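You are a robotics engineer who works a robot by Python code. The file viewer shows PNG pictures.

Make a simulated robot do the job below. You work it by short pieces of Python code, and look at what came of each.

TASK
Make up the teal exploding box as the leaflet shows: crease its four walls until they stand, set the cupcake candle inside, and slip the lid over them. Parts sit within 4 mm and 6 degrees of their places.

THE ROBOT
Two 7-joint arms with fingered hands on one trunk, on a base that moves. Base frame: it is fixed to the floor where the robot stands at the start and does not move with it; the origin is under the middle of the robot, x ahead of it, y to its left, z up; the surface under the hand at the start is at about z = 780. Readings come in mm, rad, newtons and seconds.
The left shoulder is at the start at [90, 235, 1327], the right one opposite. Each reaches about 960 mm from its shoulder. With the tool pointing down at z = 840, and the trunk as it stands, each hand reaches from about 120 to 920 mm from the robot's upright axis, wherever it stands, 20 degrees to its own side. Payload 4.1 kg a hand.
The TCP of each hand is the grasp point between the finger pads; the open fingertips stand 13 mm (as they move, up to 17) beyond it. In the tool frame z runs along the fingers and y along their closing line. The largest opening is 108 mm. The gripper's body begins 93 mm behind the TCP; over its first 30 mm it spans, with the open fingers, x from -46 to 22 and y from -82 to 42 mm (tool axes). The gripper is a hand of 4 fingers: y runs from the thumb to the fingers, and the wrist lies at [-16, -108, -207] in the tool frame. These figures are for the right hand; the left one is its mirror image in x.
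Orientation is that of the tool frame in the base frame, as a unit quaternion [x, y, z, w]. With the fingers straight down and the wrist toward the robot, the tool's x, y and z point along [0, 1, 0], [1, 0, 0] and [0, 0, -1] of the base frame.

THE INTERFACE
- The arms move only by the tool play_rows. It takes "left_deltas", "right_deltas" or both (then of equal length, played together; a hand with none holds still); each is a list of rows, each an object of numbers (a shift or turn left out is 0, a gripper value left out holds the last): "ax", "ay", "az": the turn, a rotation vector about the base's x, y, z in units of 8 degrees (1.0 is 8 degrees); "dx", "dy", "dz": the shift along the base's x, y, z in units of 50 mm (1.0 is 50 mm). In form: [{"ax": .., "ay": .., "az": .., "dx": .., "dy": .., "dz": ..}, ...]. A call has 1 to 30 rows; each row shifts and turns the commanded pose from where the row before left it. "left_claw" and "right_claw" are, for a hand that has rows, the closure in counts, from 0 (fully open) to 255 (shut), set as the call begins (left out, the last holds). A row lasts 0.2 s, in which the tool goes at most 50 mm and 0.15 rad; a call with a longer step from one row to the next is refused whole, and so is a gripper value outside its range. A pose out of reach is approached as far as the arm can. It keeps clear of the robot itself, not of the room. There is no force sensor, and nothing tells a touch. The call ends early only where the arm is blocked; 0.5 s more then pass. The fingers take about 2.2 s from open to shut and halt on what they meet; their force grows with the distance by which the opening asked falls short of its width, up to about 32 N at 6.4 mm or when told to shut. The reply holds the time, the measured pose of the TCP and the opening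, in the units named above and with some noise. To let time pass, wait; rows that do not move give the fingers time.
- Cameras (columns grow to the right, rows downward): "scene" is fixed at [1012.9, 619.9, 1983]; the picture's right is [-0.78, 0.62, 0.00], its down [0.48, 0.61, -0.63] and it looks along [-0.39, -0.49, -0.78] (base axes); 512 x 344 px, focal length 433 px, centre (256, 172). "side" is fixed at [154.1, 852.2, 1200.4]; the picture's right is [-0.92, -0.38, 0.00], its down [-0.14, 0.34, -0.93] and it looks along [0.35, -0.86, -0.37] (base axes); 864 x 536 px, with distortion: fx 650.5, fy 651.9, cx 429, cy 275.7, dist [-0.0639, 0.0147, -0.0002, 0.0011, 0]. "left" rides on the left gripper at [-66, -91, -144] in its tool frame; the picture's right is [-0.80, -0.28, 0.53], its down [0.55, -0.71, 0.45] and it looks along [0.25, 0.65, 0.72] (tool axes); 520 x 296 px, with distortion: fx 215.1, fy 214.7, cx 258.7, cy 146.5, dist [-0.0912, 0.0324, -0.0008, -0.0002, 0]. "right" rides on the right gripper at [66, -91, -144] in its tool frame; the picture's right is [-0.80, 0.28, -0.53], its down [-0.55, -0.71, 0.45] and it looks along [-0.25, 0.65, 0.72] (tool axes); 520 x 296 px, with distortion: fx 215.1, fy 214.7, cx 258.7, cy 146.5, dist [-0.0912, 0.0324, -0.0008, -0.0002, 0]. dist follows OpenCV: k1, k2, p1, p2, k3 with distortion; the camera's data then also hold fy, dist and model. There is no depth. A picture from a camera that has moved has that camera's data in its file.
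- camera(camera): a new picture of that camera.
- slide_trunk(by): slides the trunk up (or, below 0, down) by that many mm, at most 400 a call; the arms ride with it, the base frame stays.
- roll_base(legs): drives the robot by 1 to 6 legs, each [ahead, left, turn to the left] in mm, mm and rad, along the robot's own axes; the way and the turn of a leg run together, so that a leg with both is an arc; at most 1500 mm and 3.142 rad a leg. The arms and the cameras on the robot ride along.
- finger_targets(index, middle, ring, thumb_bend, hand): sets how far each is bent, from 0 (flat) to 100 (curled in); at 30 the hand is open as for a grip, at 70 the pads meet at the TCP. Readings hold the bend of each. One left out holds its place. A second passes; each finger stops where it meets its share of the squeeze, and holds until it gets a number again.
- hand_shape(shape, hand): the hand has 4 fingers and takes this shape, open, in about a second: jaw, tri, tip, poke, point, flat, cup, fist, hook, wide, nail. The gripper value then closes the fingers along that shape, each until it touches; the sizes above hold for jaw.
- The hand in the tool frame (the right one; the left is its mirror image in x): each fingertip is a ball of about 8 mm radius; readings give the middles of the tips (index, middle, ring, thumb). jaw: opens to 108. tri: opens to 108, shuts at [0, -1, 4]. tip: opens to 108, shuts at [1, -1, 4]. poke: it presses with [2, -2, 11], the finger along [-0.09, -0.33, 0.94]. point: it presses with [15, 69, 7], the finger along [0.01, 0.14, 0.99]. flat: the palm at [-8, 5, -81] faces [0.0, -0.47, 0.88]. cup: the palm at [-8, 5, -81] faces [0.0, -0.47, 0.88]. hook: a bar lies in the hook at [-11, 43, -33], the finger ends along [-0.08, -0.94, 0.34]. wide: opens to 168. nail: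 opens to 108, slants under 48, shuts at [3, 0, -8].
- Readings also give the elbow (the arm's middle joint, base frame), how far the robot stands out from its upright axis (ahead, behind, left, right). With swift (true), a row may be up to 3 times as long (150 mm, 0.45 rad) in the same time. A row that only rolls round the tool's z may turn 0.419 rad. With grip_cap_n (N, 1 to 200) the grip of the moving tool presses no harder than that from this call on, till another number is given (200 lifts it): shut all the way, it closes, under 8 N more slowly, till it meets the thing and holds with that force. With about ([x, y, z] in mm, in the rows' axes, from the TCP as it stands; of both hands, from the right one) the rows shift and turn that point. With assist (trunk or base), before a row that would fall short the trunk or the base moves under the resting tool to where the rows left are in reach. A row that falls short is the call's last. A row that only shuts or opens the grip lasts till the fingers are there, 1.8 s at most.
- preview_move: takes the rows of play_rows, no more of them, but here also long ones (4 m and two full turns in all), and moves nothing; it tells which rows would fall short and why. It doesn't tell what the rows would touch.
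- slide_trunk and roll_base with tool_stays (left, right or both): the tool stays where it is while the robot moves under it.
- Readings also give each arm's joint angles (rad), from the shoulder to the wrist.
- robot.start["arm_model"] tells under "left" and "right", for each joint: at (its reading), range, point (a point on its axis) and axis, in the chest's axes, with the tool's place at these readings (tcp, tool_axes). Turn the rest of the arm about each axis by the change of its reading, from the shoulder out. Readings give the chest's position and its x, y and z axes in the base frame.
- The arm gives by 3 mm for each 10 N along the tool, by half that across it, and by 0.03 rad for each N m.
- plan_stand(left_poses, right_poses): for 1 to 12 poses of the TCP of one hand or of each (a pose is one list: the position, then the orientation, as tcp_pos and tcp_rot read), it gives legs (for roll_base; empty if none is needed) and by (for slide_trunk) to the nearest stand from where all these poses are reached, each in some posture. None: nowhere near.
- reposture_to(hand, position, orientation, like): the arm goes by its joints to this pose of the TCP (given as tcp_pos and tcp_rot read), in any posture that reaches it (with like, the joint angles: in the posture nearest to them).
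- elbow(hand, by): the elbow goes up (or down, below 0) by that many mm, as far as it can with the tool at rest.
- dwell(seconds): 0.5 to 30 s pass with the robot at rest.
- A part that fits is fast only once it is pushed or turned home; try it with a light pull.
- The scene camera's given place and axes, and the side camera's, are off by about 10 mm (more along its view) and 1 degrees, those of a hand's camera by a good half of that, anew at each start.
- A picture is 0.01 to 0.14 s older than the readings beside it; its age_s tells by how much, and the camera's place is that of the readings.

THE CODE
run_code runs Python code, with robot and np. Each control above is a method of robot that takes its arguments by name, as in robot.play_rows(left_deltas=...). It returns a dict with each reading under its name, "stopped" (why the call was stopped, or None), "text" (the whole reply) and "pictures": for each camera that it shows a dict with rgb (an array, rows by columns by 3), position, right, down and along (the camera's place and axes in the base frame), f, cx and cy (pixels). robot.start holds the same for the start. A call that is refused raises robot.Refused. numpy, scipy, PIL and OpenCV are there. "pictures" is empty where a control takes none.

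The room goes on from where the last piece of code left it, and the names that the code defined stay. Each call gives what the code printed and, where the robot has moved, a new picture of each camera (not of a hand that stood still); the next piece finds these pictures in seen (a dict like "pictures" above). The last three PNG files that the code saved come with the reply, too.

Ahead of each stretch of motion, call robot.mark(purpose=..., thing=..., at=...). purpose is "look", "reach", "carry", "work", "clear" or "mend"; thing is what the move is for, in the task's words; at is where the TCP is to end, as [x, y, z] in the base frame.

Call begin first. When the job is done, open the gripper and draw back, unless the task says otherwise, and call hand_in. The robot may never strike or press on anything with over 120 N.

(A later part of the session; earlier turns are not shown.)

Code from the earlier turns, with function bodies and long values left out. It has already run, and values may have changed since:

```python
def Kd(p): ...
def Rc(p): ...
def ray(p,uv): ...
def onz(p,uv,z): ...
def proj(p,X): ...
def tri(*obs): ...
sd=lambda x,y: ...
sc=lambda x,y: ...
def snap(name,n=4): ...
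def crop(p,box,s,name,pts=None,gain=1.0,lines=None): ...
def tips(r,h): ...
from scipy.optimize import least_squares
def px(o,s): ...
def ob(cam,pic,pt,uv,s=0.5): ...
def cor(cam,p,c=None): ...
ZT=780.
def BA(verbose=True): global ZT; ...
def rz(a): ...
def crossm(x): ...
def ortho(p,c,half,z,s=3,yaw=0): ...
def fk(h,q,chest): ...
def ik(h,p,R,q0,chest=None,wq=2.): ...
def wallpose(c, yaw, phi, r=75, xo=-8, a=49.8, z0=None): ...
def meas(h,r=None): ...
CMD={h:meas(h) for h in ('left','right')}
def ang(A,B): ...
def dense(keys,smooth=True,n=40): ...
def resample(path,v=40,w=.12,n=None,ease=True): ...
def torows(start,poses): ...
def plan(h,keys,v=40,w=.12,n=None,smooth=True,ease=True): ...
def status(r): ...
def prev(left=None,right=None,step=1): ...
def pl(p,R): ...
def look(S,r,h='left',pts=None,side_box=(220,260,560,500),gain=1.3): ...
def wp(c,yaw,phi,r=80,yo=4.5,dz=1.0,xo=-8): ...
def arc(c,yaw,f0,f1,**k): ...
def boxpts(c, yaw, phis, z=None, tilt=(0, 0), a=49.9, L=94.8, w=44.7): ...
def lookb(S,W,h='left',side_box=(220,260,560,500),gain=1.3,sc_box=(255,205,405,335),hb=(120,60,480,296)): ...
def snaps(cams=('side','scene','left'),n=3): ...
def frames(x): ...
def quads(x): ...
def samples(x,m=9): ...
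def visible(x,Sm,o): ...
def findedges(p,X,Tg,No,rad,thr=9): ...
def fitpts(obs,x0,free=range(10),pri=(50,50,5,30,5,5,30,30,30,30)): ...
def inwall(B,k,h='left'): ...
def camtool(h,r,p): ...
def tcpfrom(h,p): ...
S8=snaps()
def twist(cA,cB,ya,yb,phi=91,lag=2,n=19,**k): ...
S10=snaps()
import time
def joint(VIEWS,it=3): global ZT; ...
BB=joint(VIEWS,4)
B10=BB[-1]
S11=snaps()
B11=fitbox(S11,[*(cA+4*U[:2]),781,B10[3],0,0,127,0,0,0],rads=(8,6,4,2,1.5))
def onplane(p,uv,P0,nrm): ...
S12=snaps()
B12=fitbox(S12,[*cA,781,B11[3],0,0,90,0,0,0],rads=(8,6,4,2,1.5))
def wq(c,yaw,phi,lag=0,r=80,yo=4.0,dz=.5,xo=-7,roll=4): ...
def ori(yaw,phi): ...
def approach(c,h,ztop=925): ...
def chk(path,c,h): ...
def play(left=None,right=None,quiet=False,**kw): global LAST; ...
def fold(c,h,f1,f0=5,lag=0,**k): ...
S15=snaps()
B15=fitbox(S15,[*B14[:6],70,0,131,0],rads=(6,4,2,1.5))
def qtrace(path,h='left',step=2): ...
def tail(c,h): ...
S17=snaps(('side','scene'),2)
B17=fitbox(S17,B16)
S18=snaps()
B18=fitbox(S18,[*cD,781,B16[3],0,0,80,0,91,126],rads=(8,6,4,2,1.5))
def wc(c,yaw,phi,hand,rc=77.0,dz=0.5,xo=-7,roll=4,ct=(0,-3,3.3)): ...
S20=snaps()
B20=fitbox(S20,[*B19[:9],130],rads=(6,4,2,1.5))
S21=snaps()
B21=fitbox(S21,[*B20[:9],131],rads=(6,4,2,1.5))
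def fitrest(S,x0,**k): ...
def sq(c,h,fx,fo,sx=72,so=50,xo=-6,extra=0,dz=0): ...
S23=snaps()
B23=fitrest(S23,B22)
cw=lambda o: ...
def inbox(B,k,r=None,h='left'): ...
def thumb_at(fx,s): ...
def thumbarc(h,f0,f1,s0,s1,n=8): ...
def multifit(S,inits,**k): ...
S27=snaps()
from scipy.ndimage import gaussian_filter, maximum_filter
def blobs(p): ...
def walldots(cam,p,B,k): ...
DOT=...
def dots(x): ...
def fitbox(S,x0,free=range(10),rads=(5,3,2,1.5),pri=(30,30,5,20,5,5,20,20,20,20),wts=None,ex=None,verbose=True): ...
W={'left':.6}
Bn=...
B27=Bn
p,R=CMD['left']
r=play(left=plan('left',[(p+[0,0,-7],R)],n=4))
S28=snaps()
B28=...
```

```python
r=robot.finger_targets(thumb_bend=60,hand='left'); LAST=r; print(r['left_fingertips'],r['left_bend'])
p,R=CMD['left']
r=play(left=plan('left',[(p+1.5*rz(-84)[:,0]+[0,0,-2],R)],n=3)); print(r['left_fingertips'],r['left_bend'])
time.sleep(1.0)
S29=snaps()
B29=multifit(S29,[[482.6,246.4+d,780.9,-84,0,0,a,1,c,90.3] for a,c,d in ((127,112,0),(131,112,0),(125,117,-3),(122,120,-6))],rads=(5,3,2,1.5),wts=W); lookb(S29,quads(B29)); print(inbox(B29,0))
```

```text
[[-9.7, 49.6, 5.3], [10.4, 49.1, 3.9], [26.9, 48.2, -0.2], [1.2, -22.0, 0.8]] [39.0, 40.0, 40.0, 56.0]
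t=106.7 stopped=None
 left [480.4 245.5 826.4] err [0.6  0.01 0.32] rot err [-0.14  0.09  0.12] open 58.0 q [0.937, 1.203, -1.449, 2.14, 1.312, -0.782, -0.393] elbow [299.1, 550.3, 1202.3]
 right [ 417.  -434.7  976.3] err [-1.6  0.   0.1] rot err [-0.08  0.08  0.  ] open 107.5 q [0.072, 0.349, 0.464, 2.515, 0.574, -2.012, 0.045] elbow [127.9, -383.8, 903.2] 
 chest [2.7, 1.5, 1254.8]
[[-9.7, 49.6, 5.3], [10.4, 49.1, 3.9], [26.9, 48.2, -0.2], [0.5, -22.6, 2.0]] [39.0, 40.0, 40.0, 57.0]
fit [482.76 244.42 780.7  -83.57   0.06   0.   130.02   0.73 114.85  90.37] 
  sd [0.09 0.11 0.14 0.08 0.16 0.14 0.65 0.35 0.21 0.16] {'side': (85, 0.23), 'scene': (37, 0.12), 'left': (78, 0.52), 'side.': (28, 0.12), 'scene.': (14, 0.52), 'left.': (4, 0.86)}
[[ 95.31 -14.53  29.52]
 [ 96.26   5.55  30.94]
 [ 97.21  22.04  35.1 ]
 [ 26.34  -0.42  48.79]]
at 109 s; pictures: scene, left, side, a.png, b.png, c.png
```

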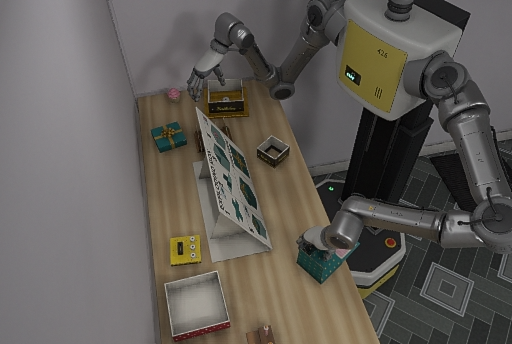

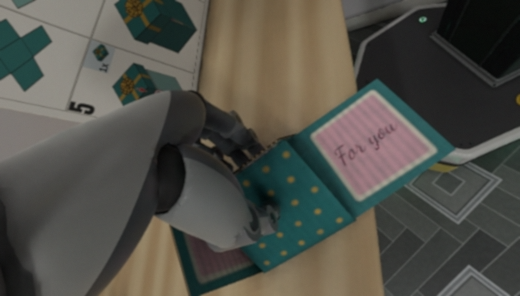

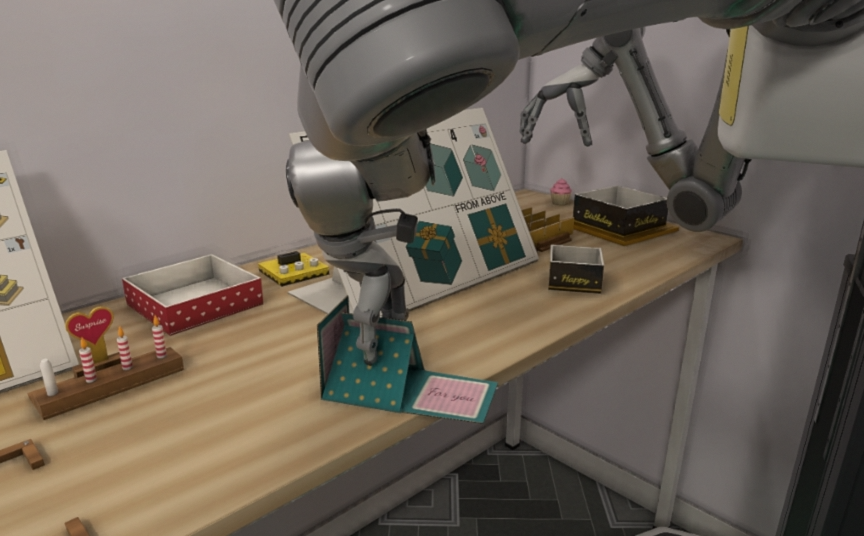

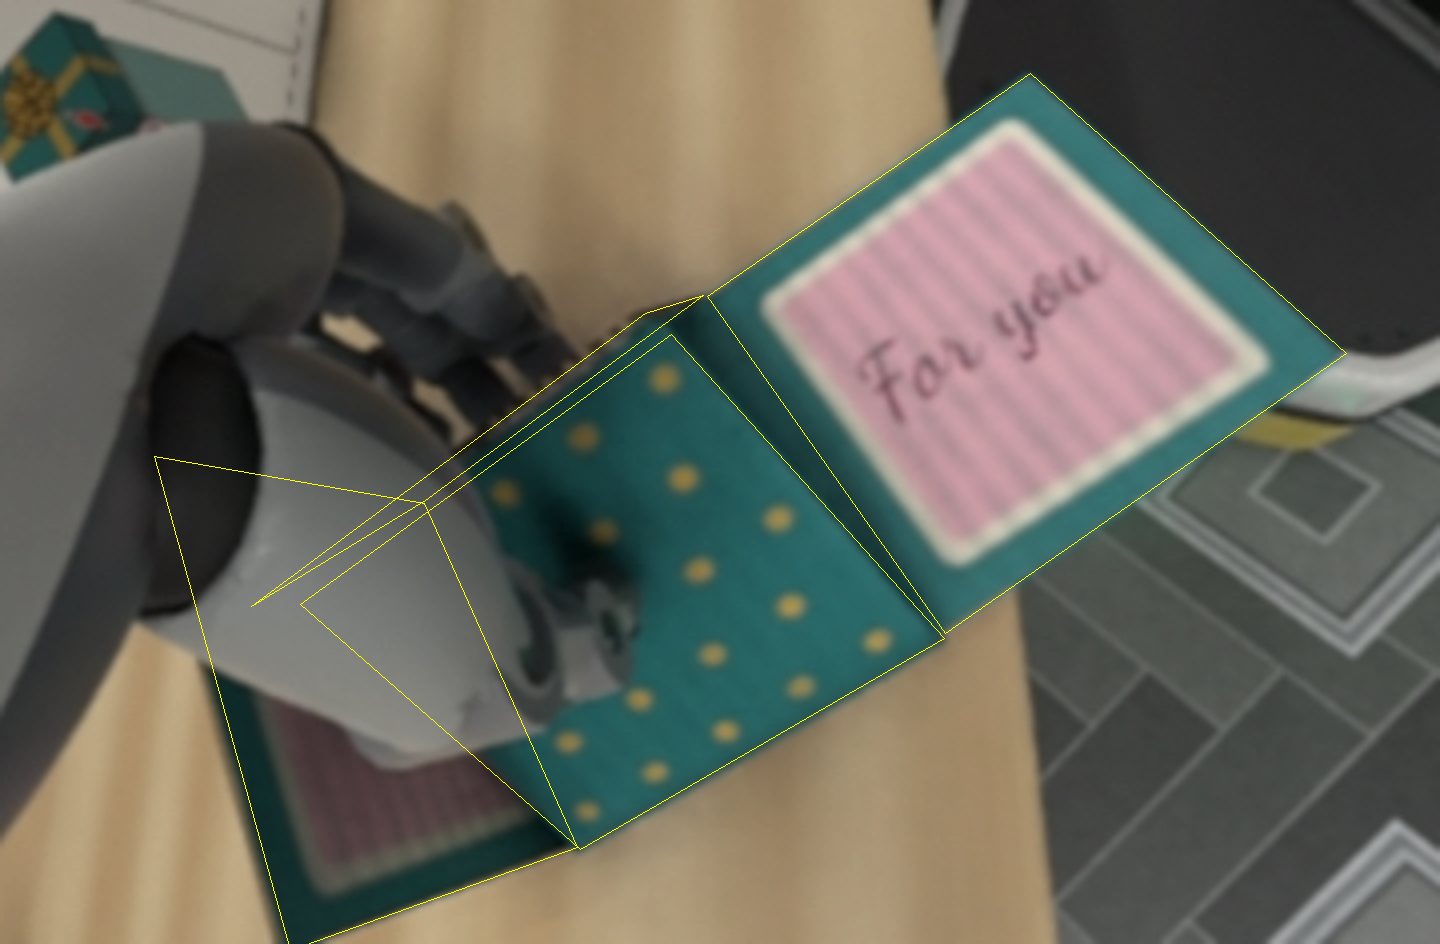

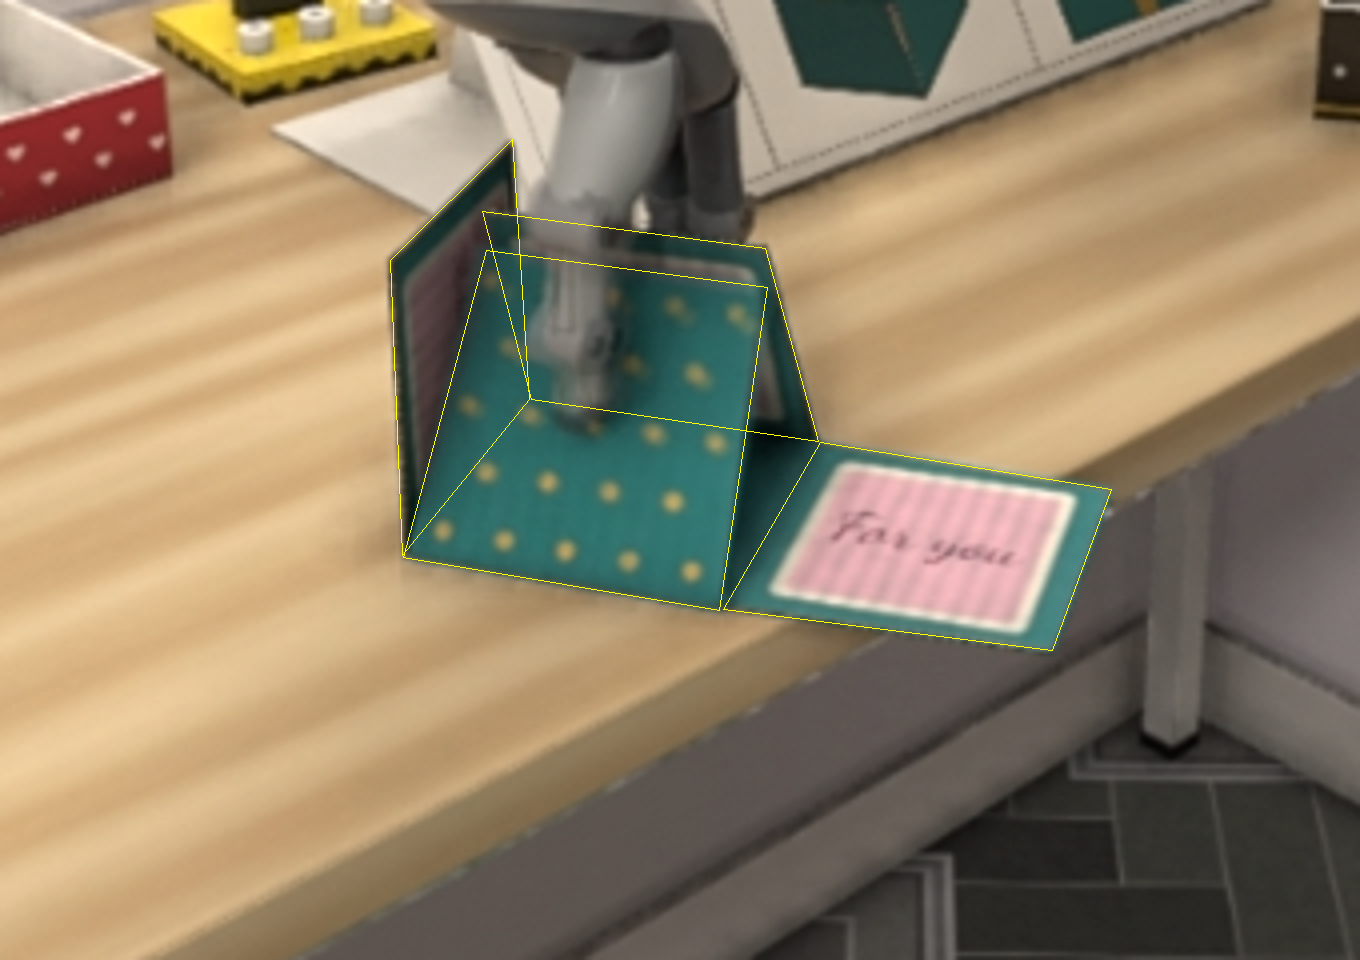

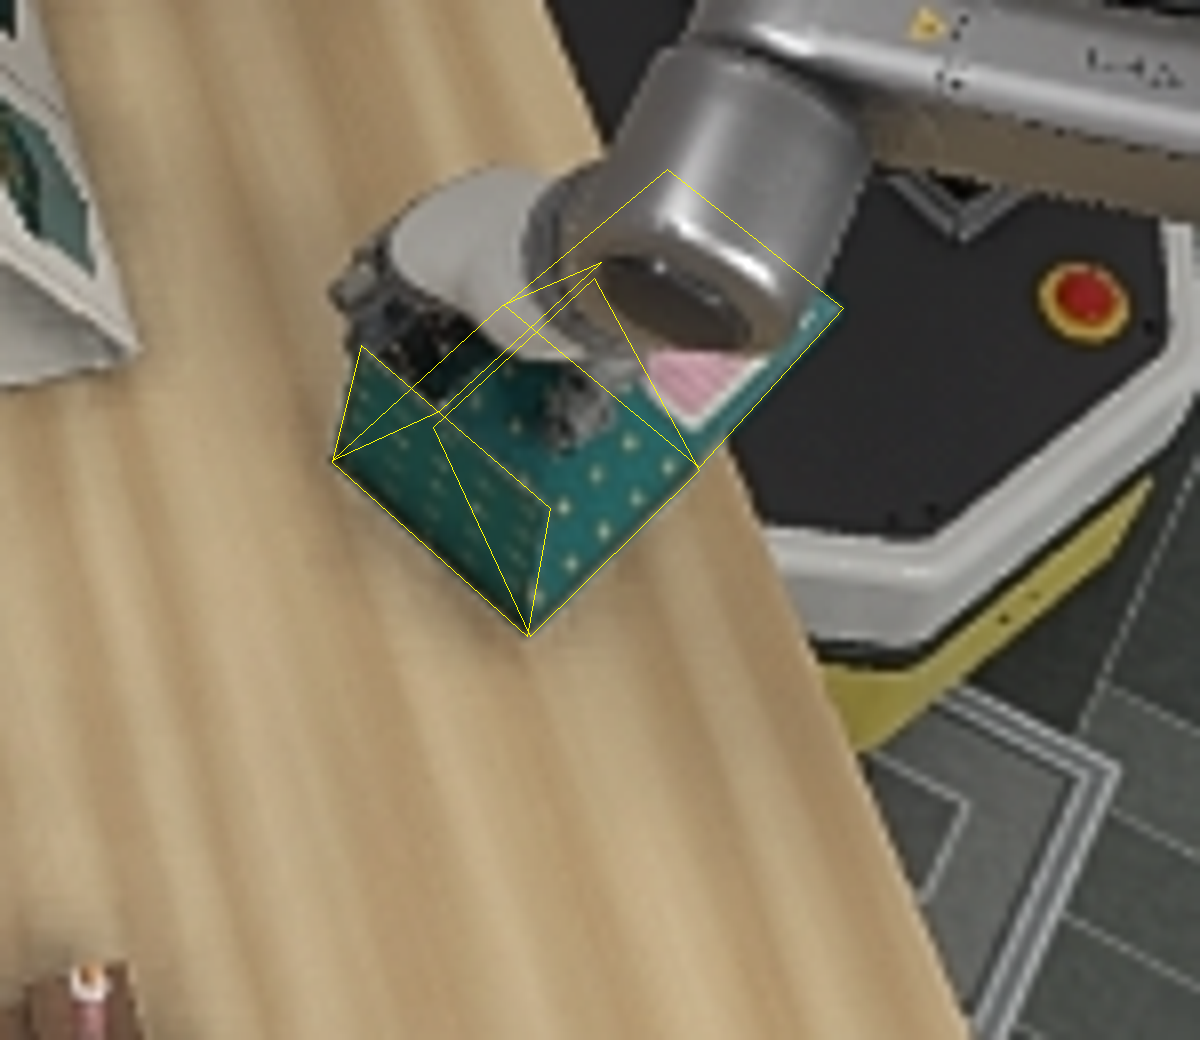

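```python
fr=[snap('left',1) for i in range(6)]
print([ (f_['r'].get('clock'),f_['age_s']) for f_ in fr])
for f_ in fr:
    best=None
    for a in (121,125,129,133):
        x0=B29.copy(); x0[6]=a
        B=fitbox({'left':f_},x0,free=[0,1,3,6],rads=(4,3,2),pri=(1.5,1.5,5,1,5,5,20,20,20,20),verbose=False); n=len(fitbox.M['left.'][0])
        if best is None or n>best[0]: best=(n,B)
    print(best)
S30={k:snap(k,1) for k in ('side','scene','left')}
B30=multifit(S30,[[*B29[:6],a,*B29[7:]] for a in (122,126,130,134)],rads=(4,3,2,1.5),wts=W); lookb(S30,quads(B30))
```

```text
[(None, 0.022), (None, 0.022), (None, 0.022), (None, 0.022), (None, 0.022), (None, 0.022)]
(1, array([483.34, 244.68, 780.7 , -83.6 ,   0.06,   0.  , 121.22,   0.73, 114.85,  90.37]))
(2, array([483.42, 244.73, 780.7 , -83.58,   0.06,   0.  , 136.75,   0.73, 114.85,  90.37]))
(2, array([483.4 , 244.73, 780.7 , -83.58,   0.06,   0.  , 136.68,   0.73, 114.85,  90.37]))
(1, array([483.36, 244.69, 780.7 , -83.59,   0.06,   0.  , 121.23,   0.73, 114.85,  90.37]))
(2, array([483.41, 244.72, 780.7 , -83.58,   0.06,   0.  , 136.69,   0.73, 114.85,  90.37]))
(2, array([483.41, 244.72, 780.7 , -83.58,   0.06,   0.  , 136.74,   0.73, 114.85,  90.37]))
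fit [482.68 244.5  780.82 -83.51   0.2    0.08 136.18   0.9  114.98  90.37] 
  sd [0.09 0.12 0.13 0.08 0.13 0.14 0.28 0.29 0.2  0.14] {'side': (93, 0.17), 'scene': (37, 0.15), 'left': (81, 0.51), 'side.': (34, 0.14), 'scene.': (14, 0.43), 'left.': (4, 1.32)}
at 109 s; pictures: a.png, b.png, c.png
```

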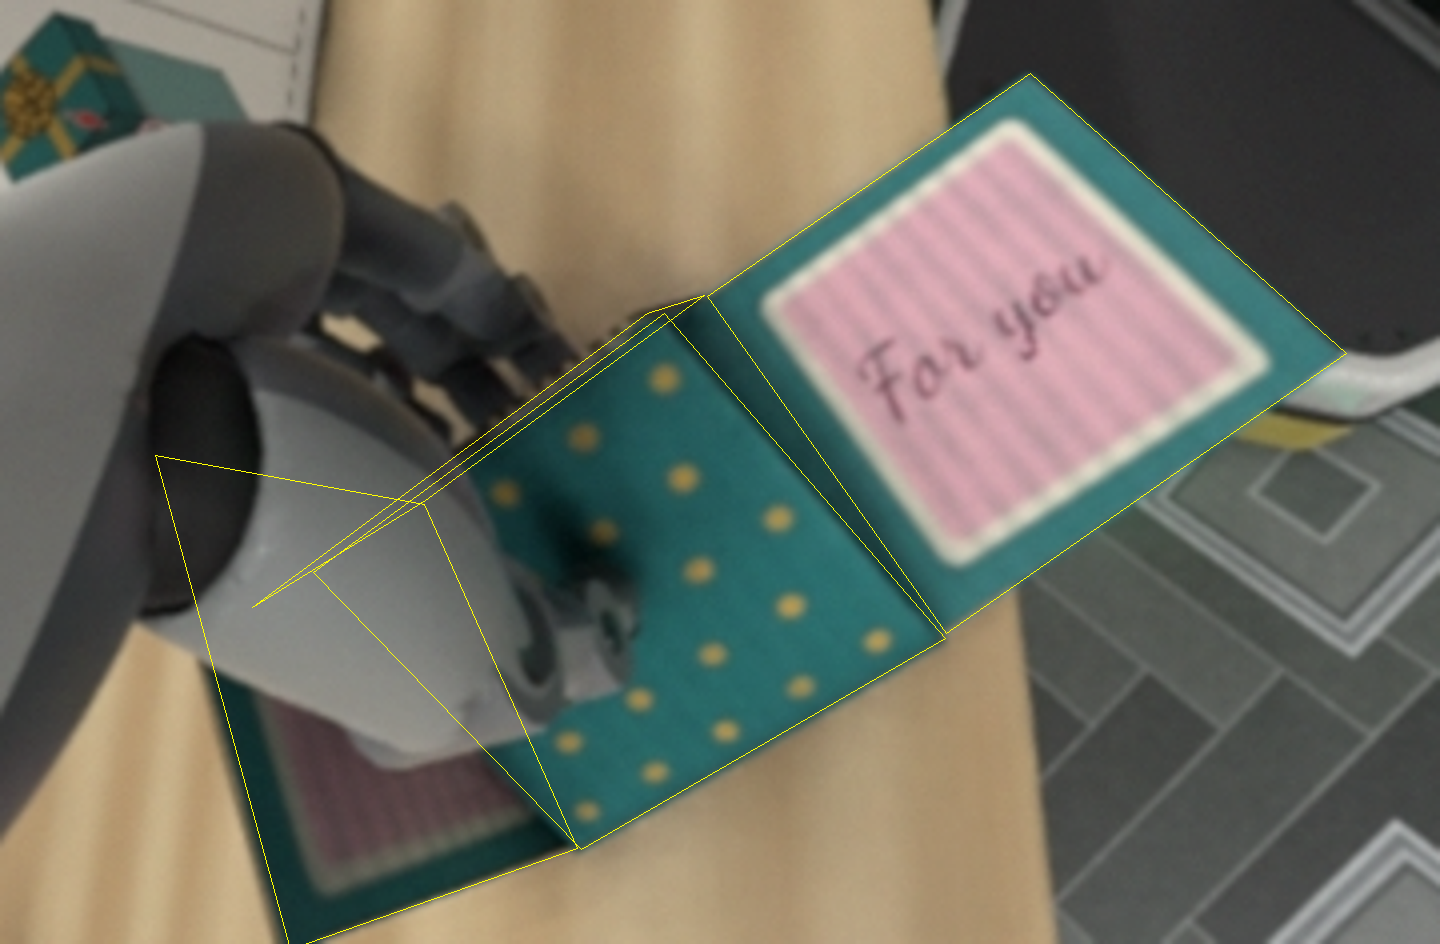

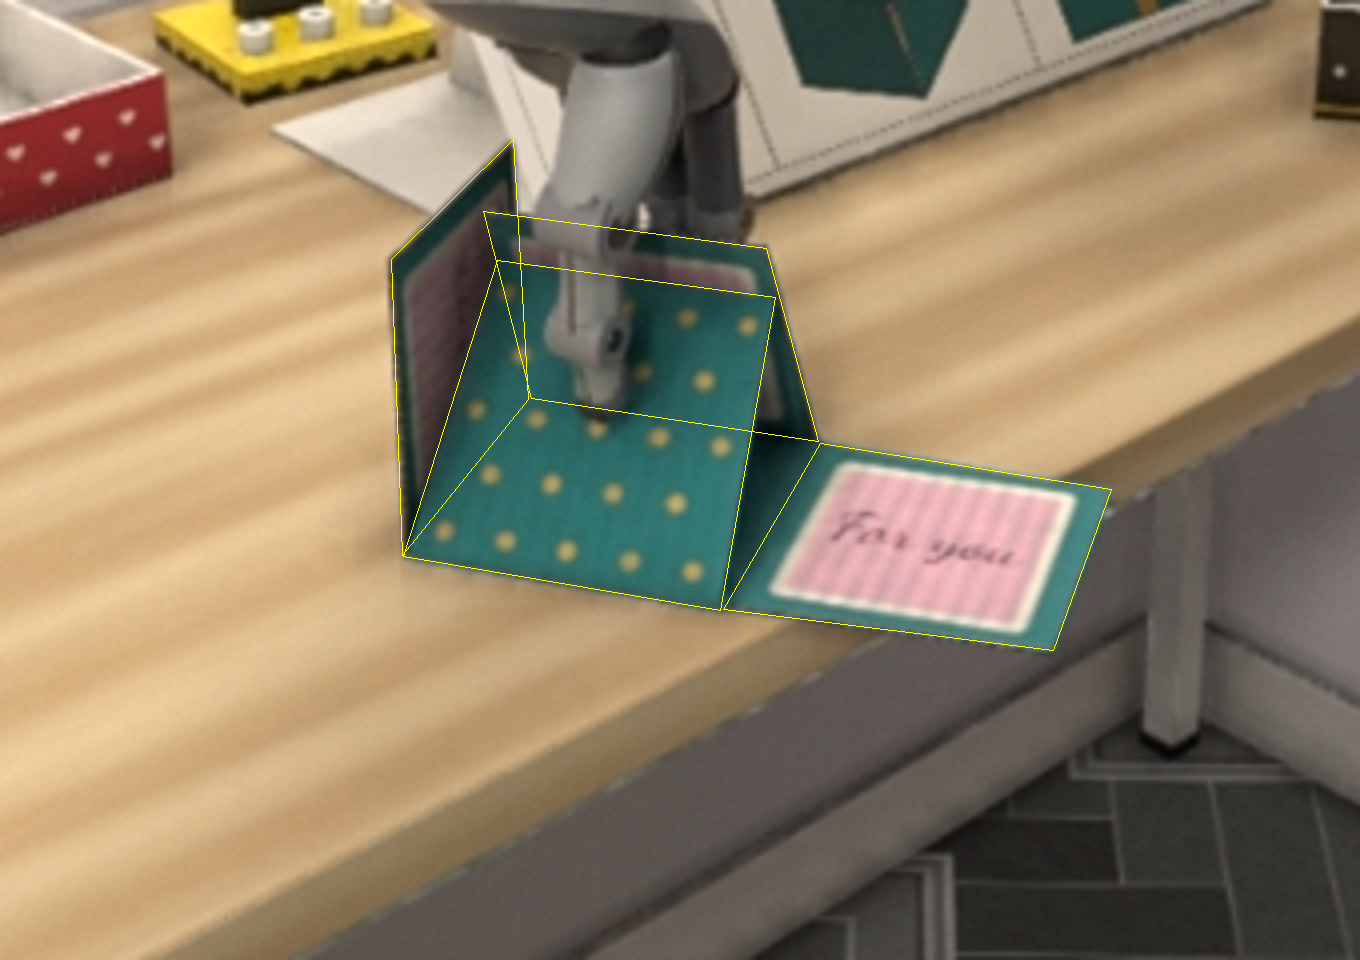

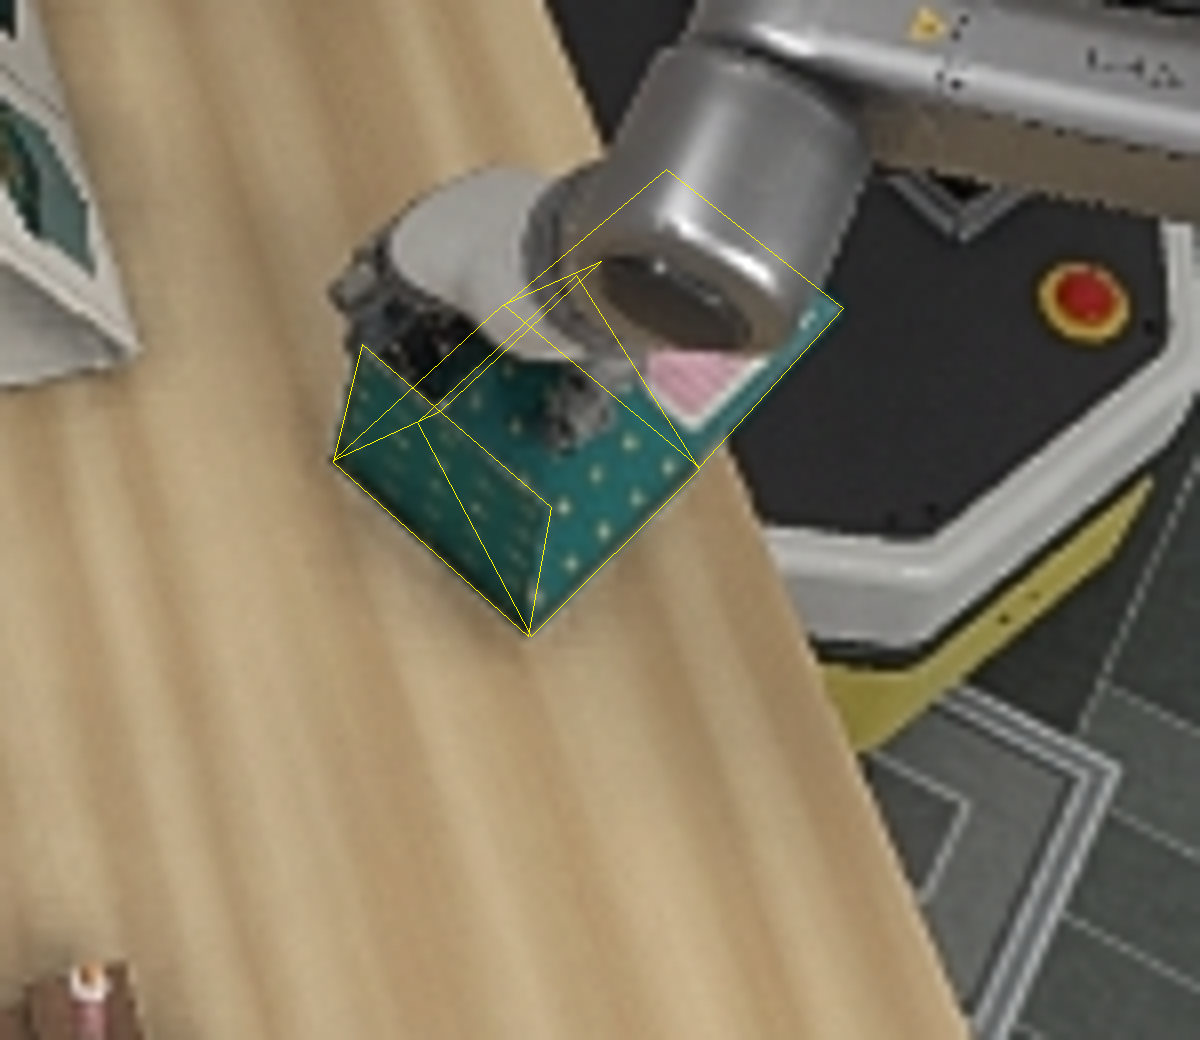

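```python
robot.mark(purpose='clear',thing='let go of the squeezed walls',at=list(map(float,CMD['left'][0]+[0,0,70])))
p,R=CMD['left']
r=play(left=plan('left',[(p+[0,0,10],R)],n=8),left_claw=25); print(r['left_fingertips'],r['left_bend'])
time.sleep(.5)
S31=snaps()
B31=multifit(S31,[[482.7,244.5+d,780.7,-83.5,0,0,94,1,91,90.3] for d in (-8,-3,2,7)],rads=(6,4,2,1.5),wts=W); lookb(S31,quads(B31)); print(inbox(B31,0))
```

```text
t=112.6 stopped=None
 left [478.8 244.7 834.5] err [-1.   -0.79 -1.58] rot err [-0.14  0.09  0.12] open 151.3 q [0.948, 1.218, -1.442, 2.159, 1.323, -0.791, -0.389] elbow [299.9, 554.3, 1209.1]
 right [ 417.1 -434.6  976.4] err [-1.5  0.1  0.2] rot err [-0.08  0.08  0.  ] open 107.5 q [0.072, 0.349, 0.464, 2.515, 0.576, -2.012, 0.045] elbow [127.9, -383.8, 903.2] 
 chest [2.8, 1.6, 1254.8]
[[-9.6, 83.2, -12.0], [9.1, 84.7, -10.8], [28.5, 84.5, -14.7], [9.5, -82.8, -12.4]] [18.0, 19.0, 17.0, 0.0]
fit [482.75 245.99 780.77 -83.59   0.1    0.4  102.74   0.91  91.58  90.43] 
  sd [0.1  0.12 0.12 0.09 0.11 0.13 0.23 0.26 0.17 0.13] {'side': (102, 0.24), 'scene': (48, 0.31), 'left': (99, 0.51), 'side.': (38, 0.2), 'scene.': (2, 0.88), 'left.': (14, 1.32)}
[[133.73 -18.21  47.52]
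 [135.97   0.39  45.97]
 [137.69  19.73  49.76]
 [-26.96   9.92  83.71]]
at 113 s; pictures: scene, left, side, a.png, b.png, c.png
```

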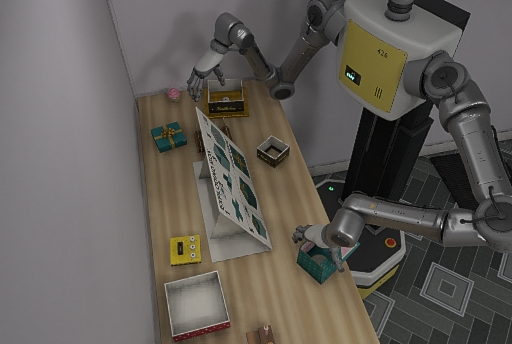

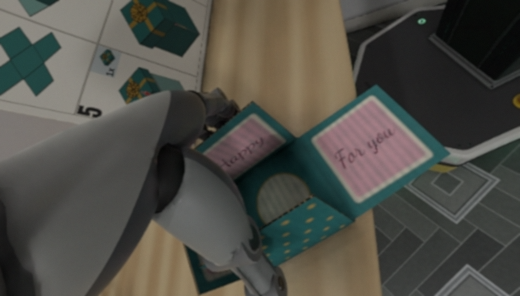

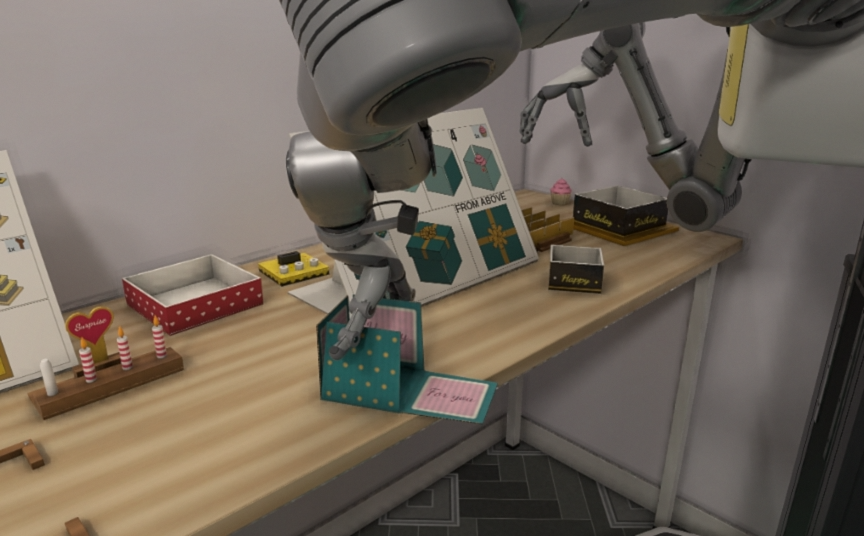

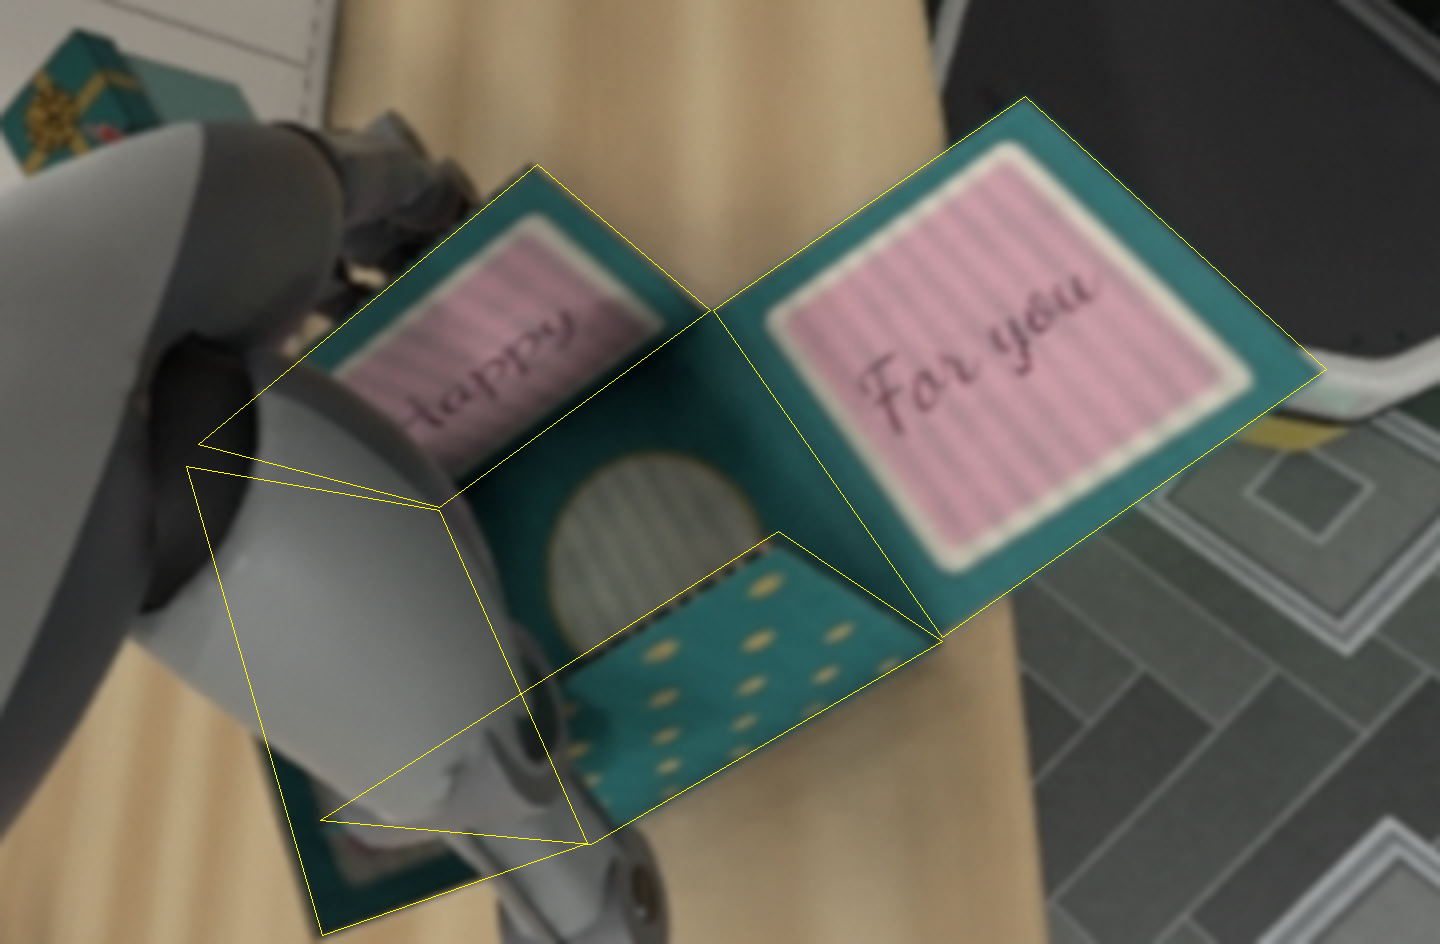

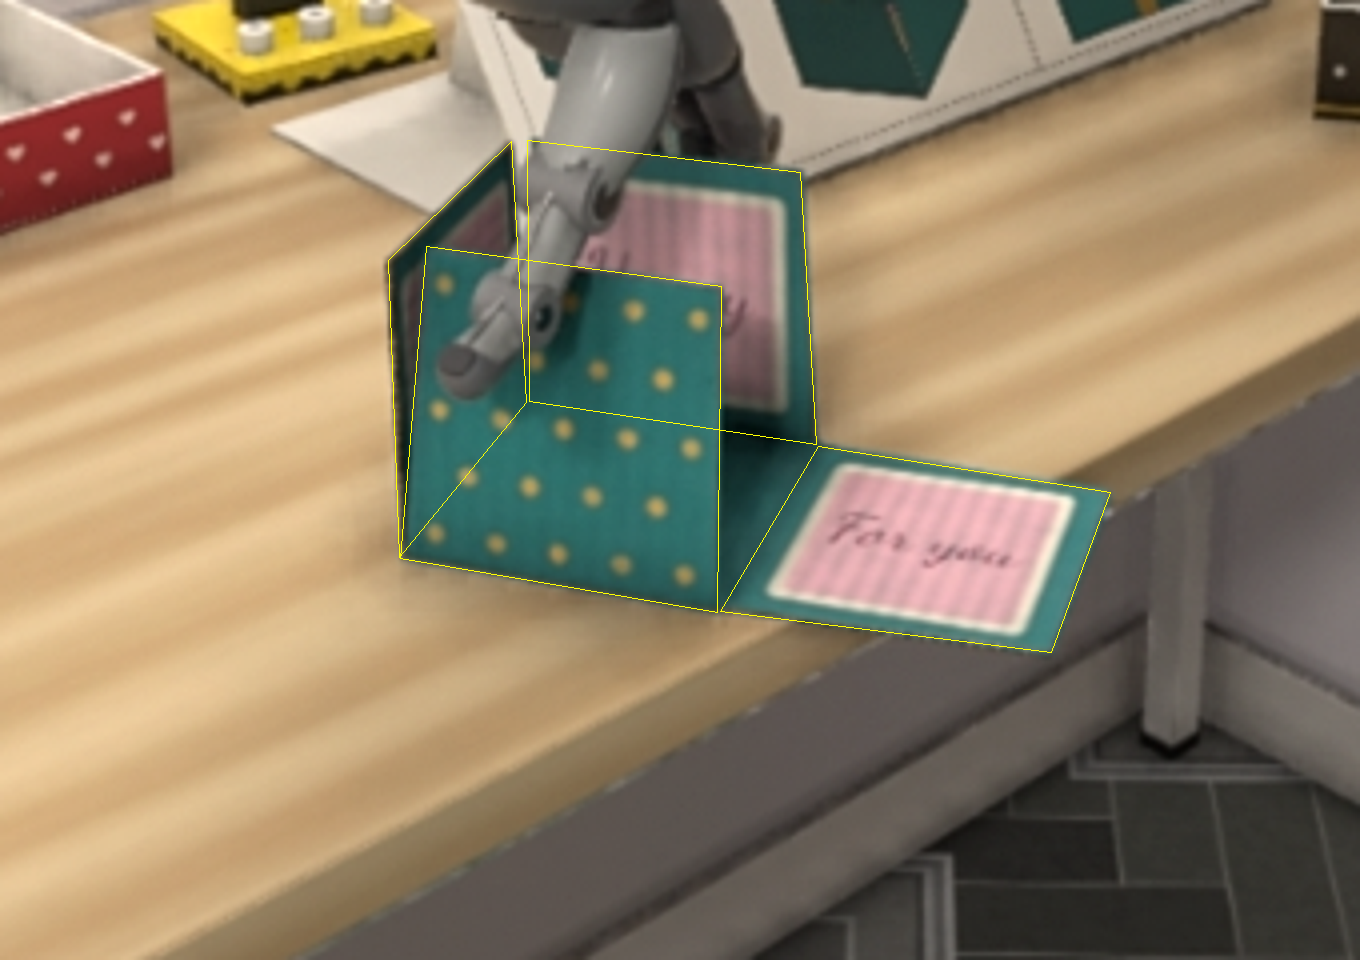

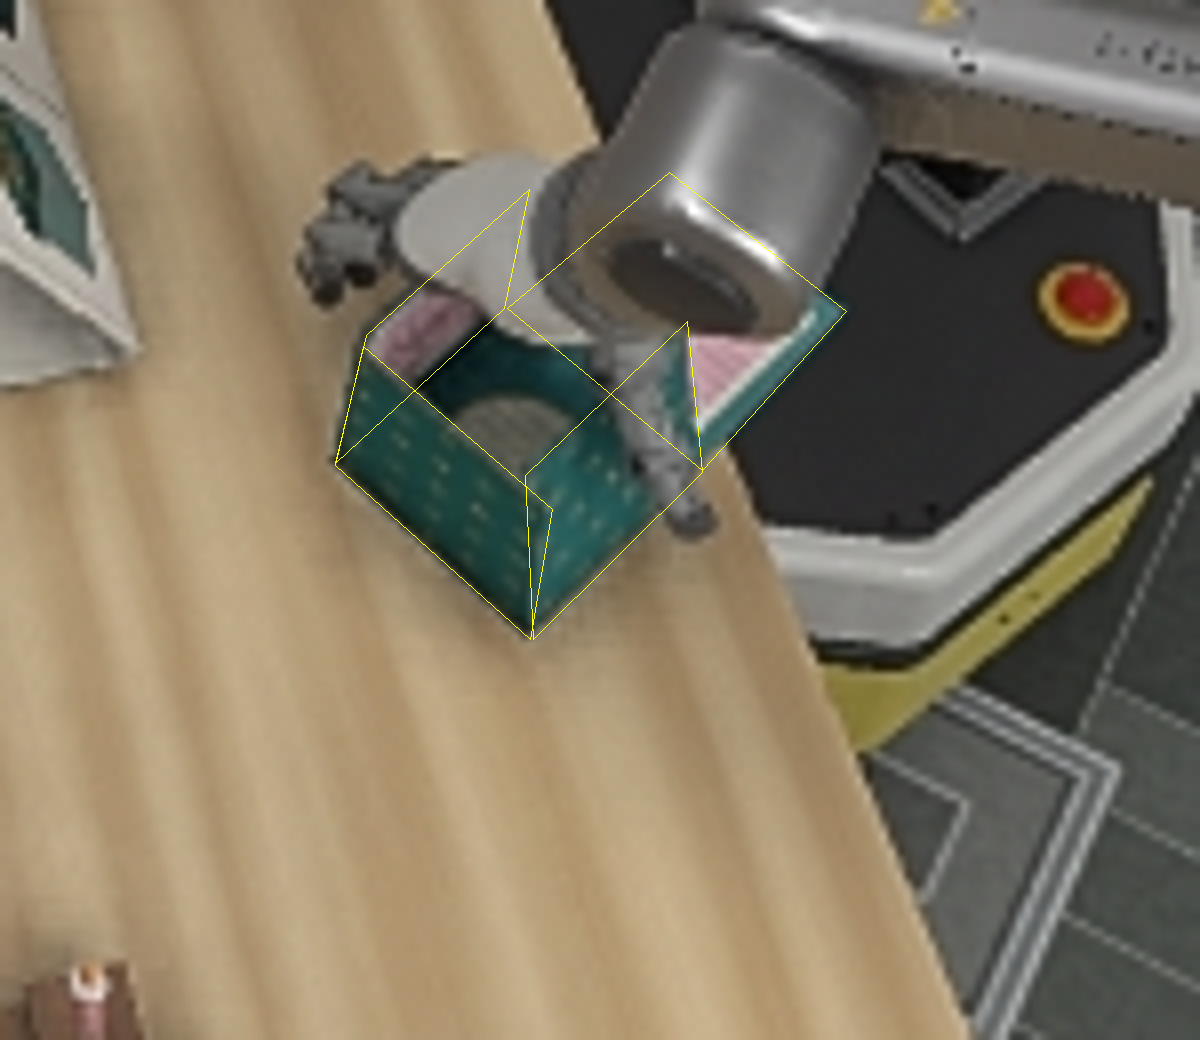

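```python
cG=B31[:2].copy(); hA=B31[3]; nA=rz(hA)[:,0]
def inside(x,hgt,hand=90,xo=0,c=None,h=None):
    c=cG if c is None else c; h=hA if h is None else h
    R=ori(h,hand); return np.r_[c,ZT+.5+hgt]+(x-50.1)*rz(h)[:,0]+xo*R[:,0],R
robot.mark(purpose='mend',thing='first wall, creased too far',at=list(map(float,inside(60,86)[0])))
p,R=CMD['left']
r=play(left=plan('left',[(p+[0,0,35],ori(hA-2,99)),inside(60,118,92)],v=22),quiet=True)
r=robot.hand_shape(shape='tip',hand='left'); LAST=r; status(r); print(r['left_fingertips'],r['left_bend'])
time.sleep(.3)
S32=snaps(); B32=fitbox(S32,B31,rads=(4,2,1.5),wts=W)
crop(S32['left'],(60,40,460,296),3,'a.png',proj(cor('left',S32['left']),tips(r,'left')),1.5)
crop(S32['side'],(260,180,500,440),4,'b.png',proj(cor('side',S32['side']),tips(r,'left')),1.4)
```

```text
t=114.9 stopped=None
 left [484.  238.  898.8] err [0.15 1.85 0.14] rot err [0.06 0.12 0.13] open 99.6 q [0.962, 1.344, -1.33, 2.22, 1.585, -0.682, -0.51] elbow [273.0, 573.3, 1243.6]
 right [ 417.1 -434.5  976.4] err [-1.5  0.2  0.2] rot err [-0.08  0.08  0.  ] open 107.5 q [0.072, 0.349, 0.464, 2.515, 0.574, -2.012, 0.045] elbow [127.9, -383.8, 903.2] 
 chest [2.7, 1.7, 1254.8]
[[0.3, 61.6, 3.7], [10.4, -4.2, -48.7], [26.7, -6.8, -55.8], [7.4, -60.8, 3.1]] [30.0, 92.0, 93.0, 32.0]
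fit [482.68 245.54 780.63 -83.71   0.     0.34 102.53   0.89  91.57  90.35] 
  sd [0.08 0.11 0.12 0.07 0.09 0.12 0.18 0.23 0.16 0.13] {'side': (109, 0.18), 'scene': (53, 0.22), 'left': (129, 0.33), 'side.': (46, 0.16), 'scene.': (2, 0.69), 'left.': (36, 0.4)}
at 119 s; pictures: scene, left, side, a.png, b.png
```

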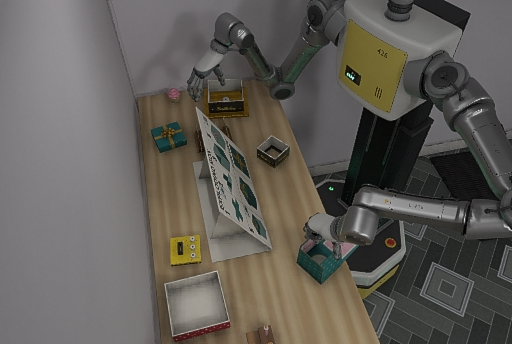

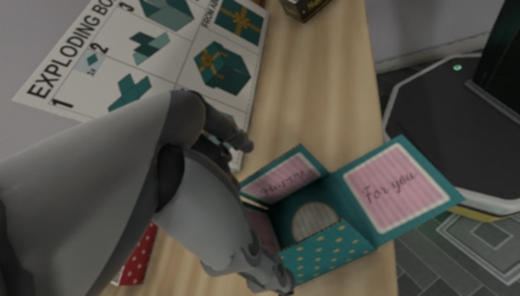

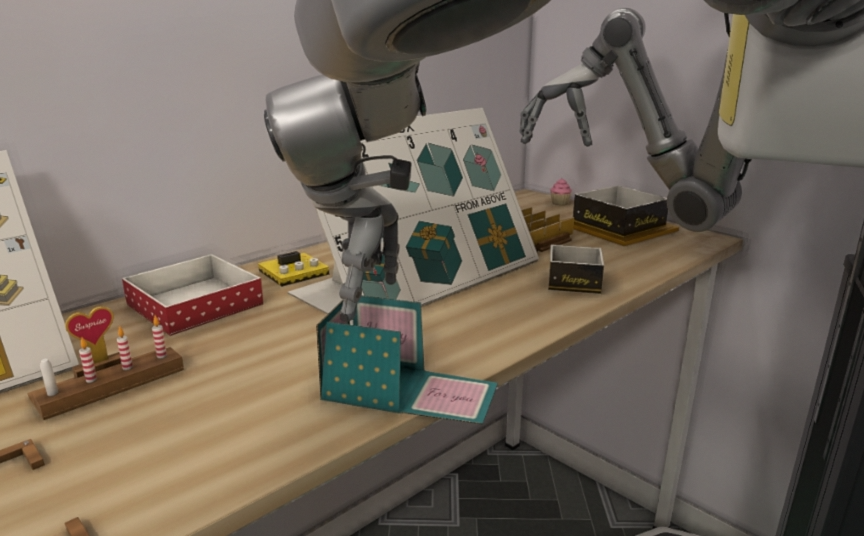

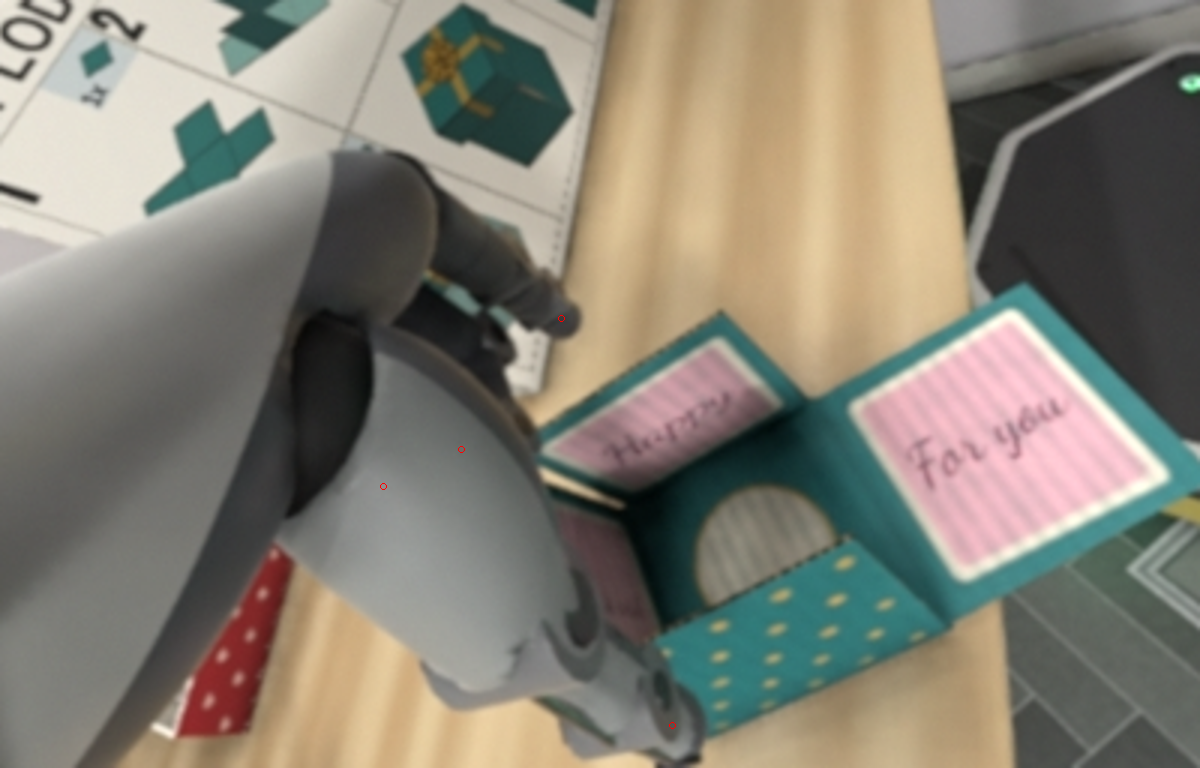

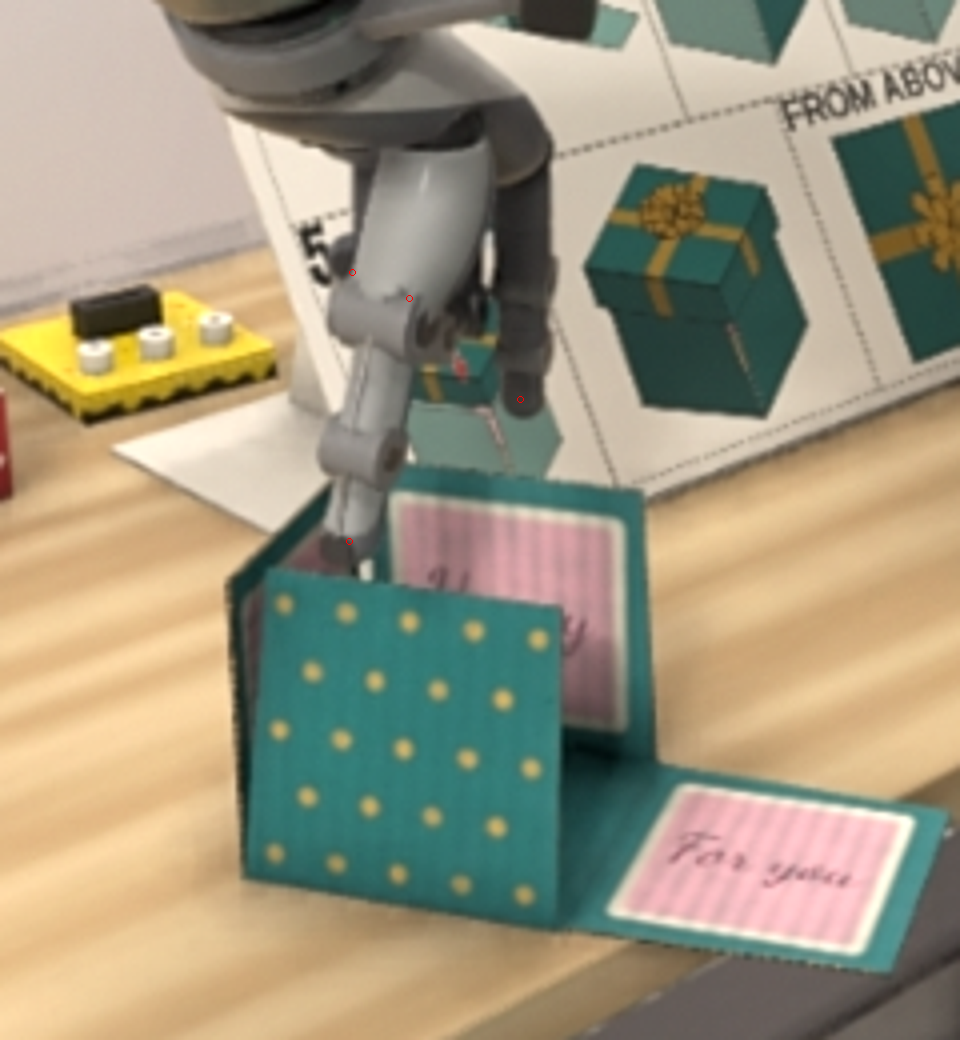

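```python
S=snaps(['side','scene','left'],3)
B33=fitrest(S,B32)
lookb(S,quads(B33))
print(LAST['text'])
```

```text
fit [482.69 245.31 780.66 -83.8    0.     0.   102.86   0.97  91.55  90.35] 
  sd [0.06 0.1  0.   0.07 0.   0.   0.14 0.21 0.17 0.13] {'side': (108, 0.17), 'scene': (49, 0.2), 'left': (131, 0.44), 'side.': (46, 0.2), 'scene.': (2, 0.77), 'left.': (36, 0.55)}
clock: 114.9
left_tcp_pos: [484.0, 238.0, 898.8]
left_tcp_rot: [0.998, 0.057, -0.002, -0.018]
left_opening: 99.6
left_shape: tip
left_bend: [30.0, 92.0, 93.0, 32.0]
left_fingertips: [[0.3, 61.6, 3.7], [10.4, -4.2, -48.7], [26.7, -6.8, -55.8], [7.4, -60.8, 3.1]]
left_joint angles: [0.962, 1.344, -1.33, 2.22, 1.585, -0.682, -0.51]
left_elbow: [273.0, 573.3, 1243.6]
right_tcp_pos: [417.1, -434.5, 976.4]
right_tcp_rot: [0.707, 0.707, -0.001, -0.001]
right_opening: 107.5
right_shape: jaw
right_bend: [30.0, 30.0, 30.0, 30.0]
right_fingertips: [[8.5, 61.2, 4.4], [-10.5, 61.8, 4.5], [-28.2, 61.5, -0.4], [-7.5, -60.9, 2.6]]
right_joint angles: [0.072, 0.349, 0.464, 2.515, 0.574, -2.012, 0.045]
right_elbow: [127.9, -383.8, 903.2]
trunk travel left (down, up): [-761.0, 179.0]
robot x, y, heading: [0.9, -0.9, -0.004]
stands out: [543.0, 289.0, 649.0, 488.0]
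chest position: [2.7, 1.7, 1254.8]
chest axes: [[1.0, 0.0, -0.0027], [0.0, 1.0, -0.0003], [0.0027, 0.0003, 1.0]]
at 125 s; pictures: a.png, b.png, c.png
```

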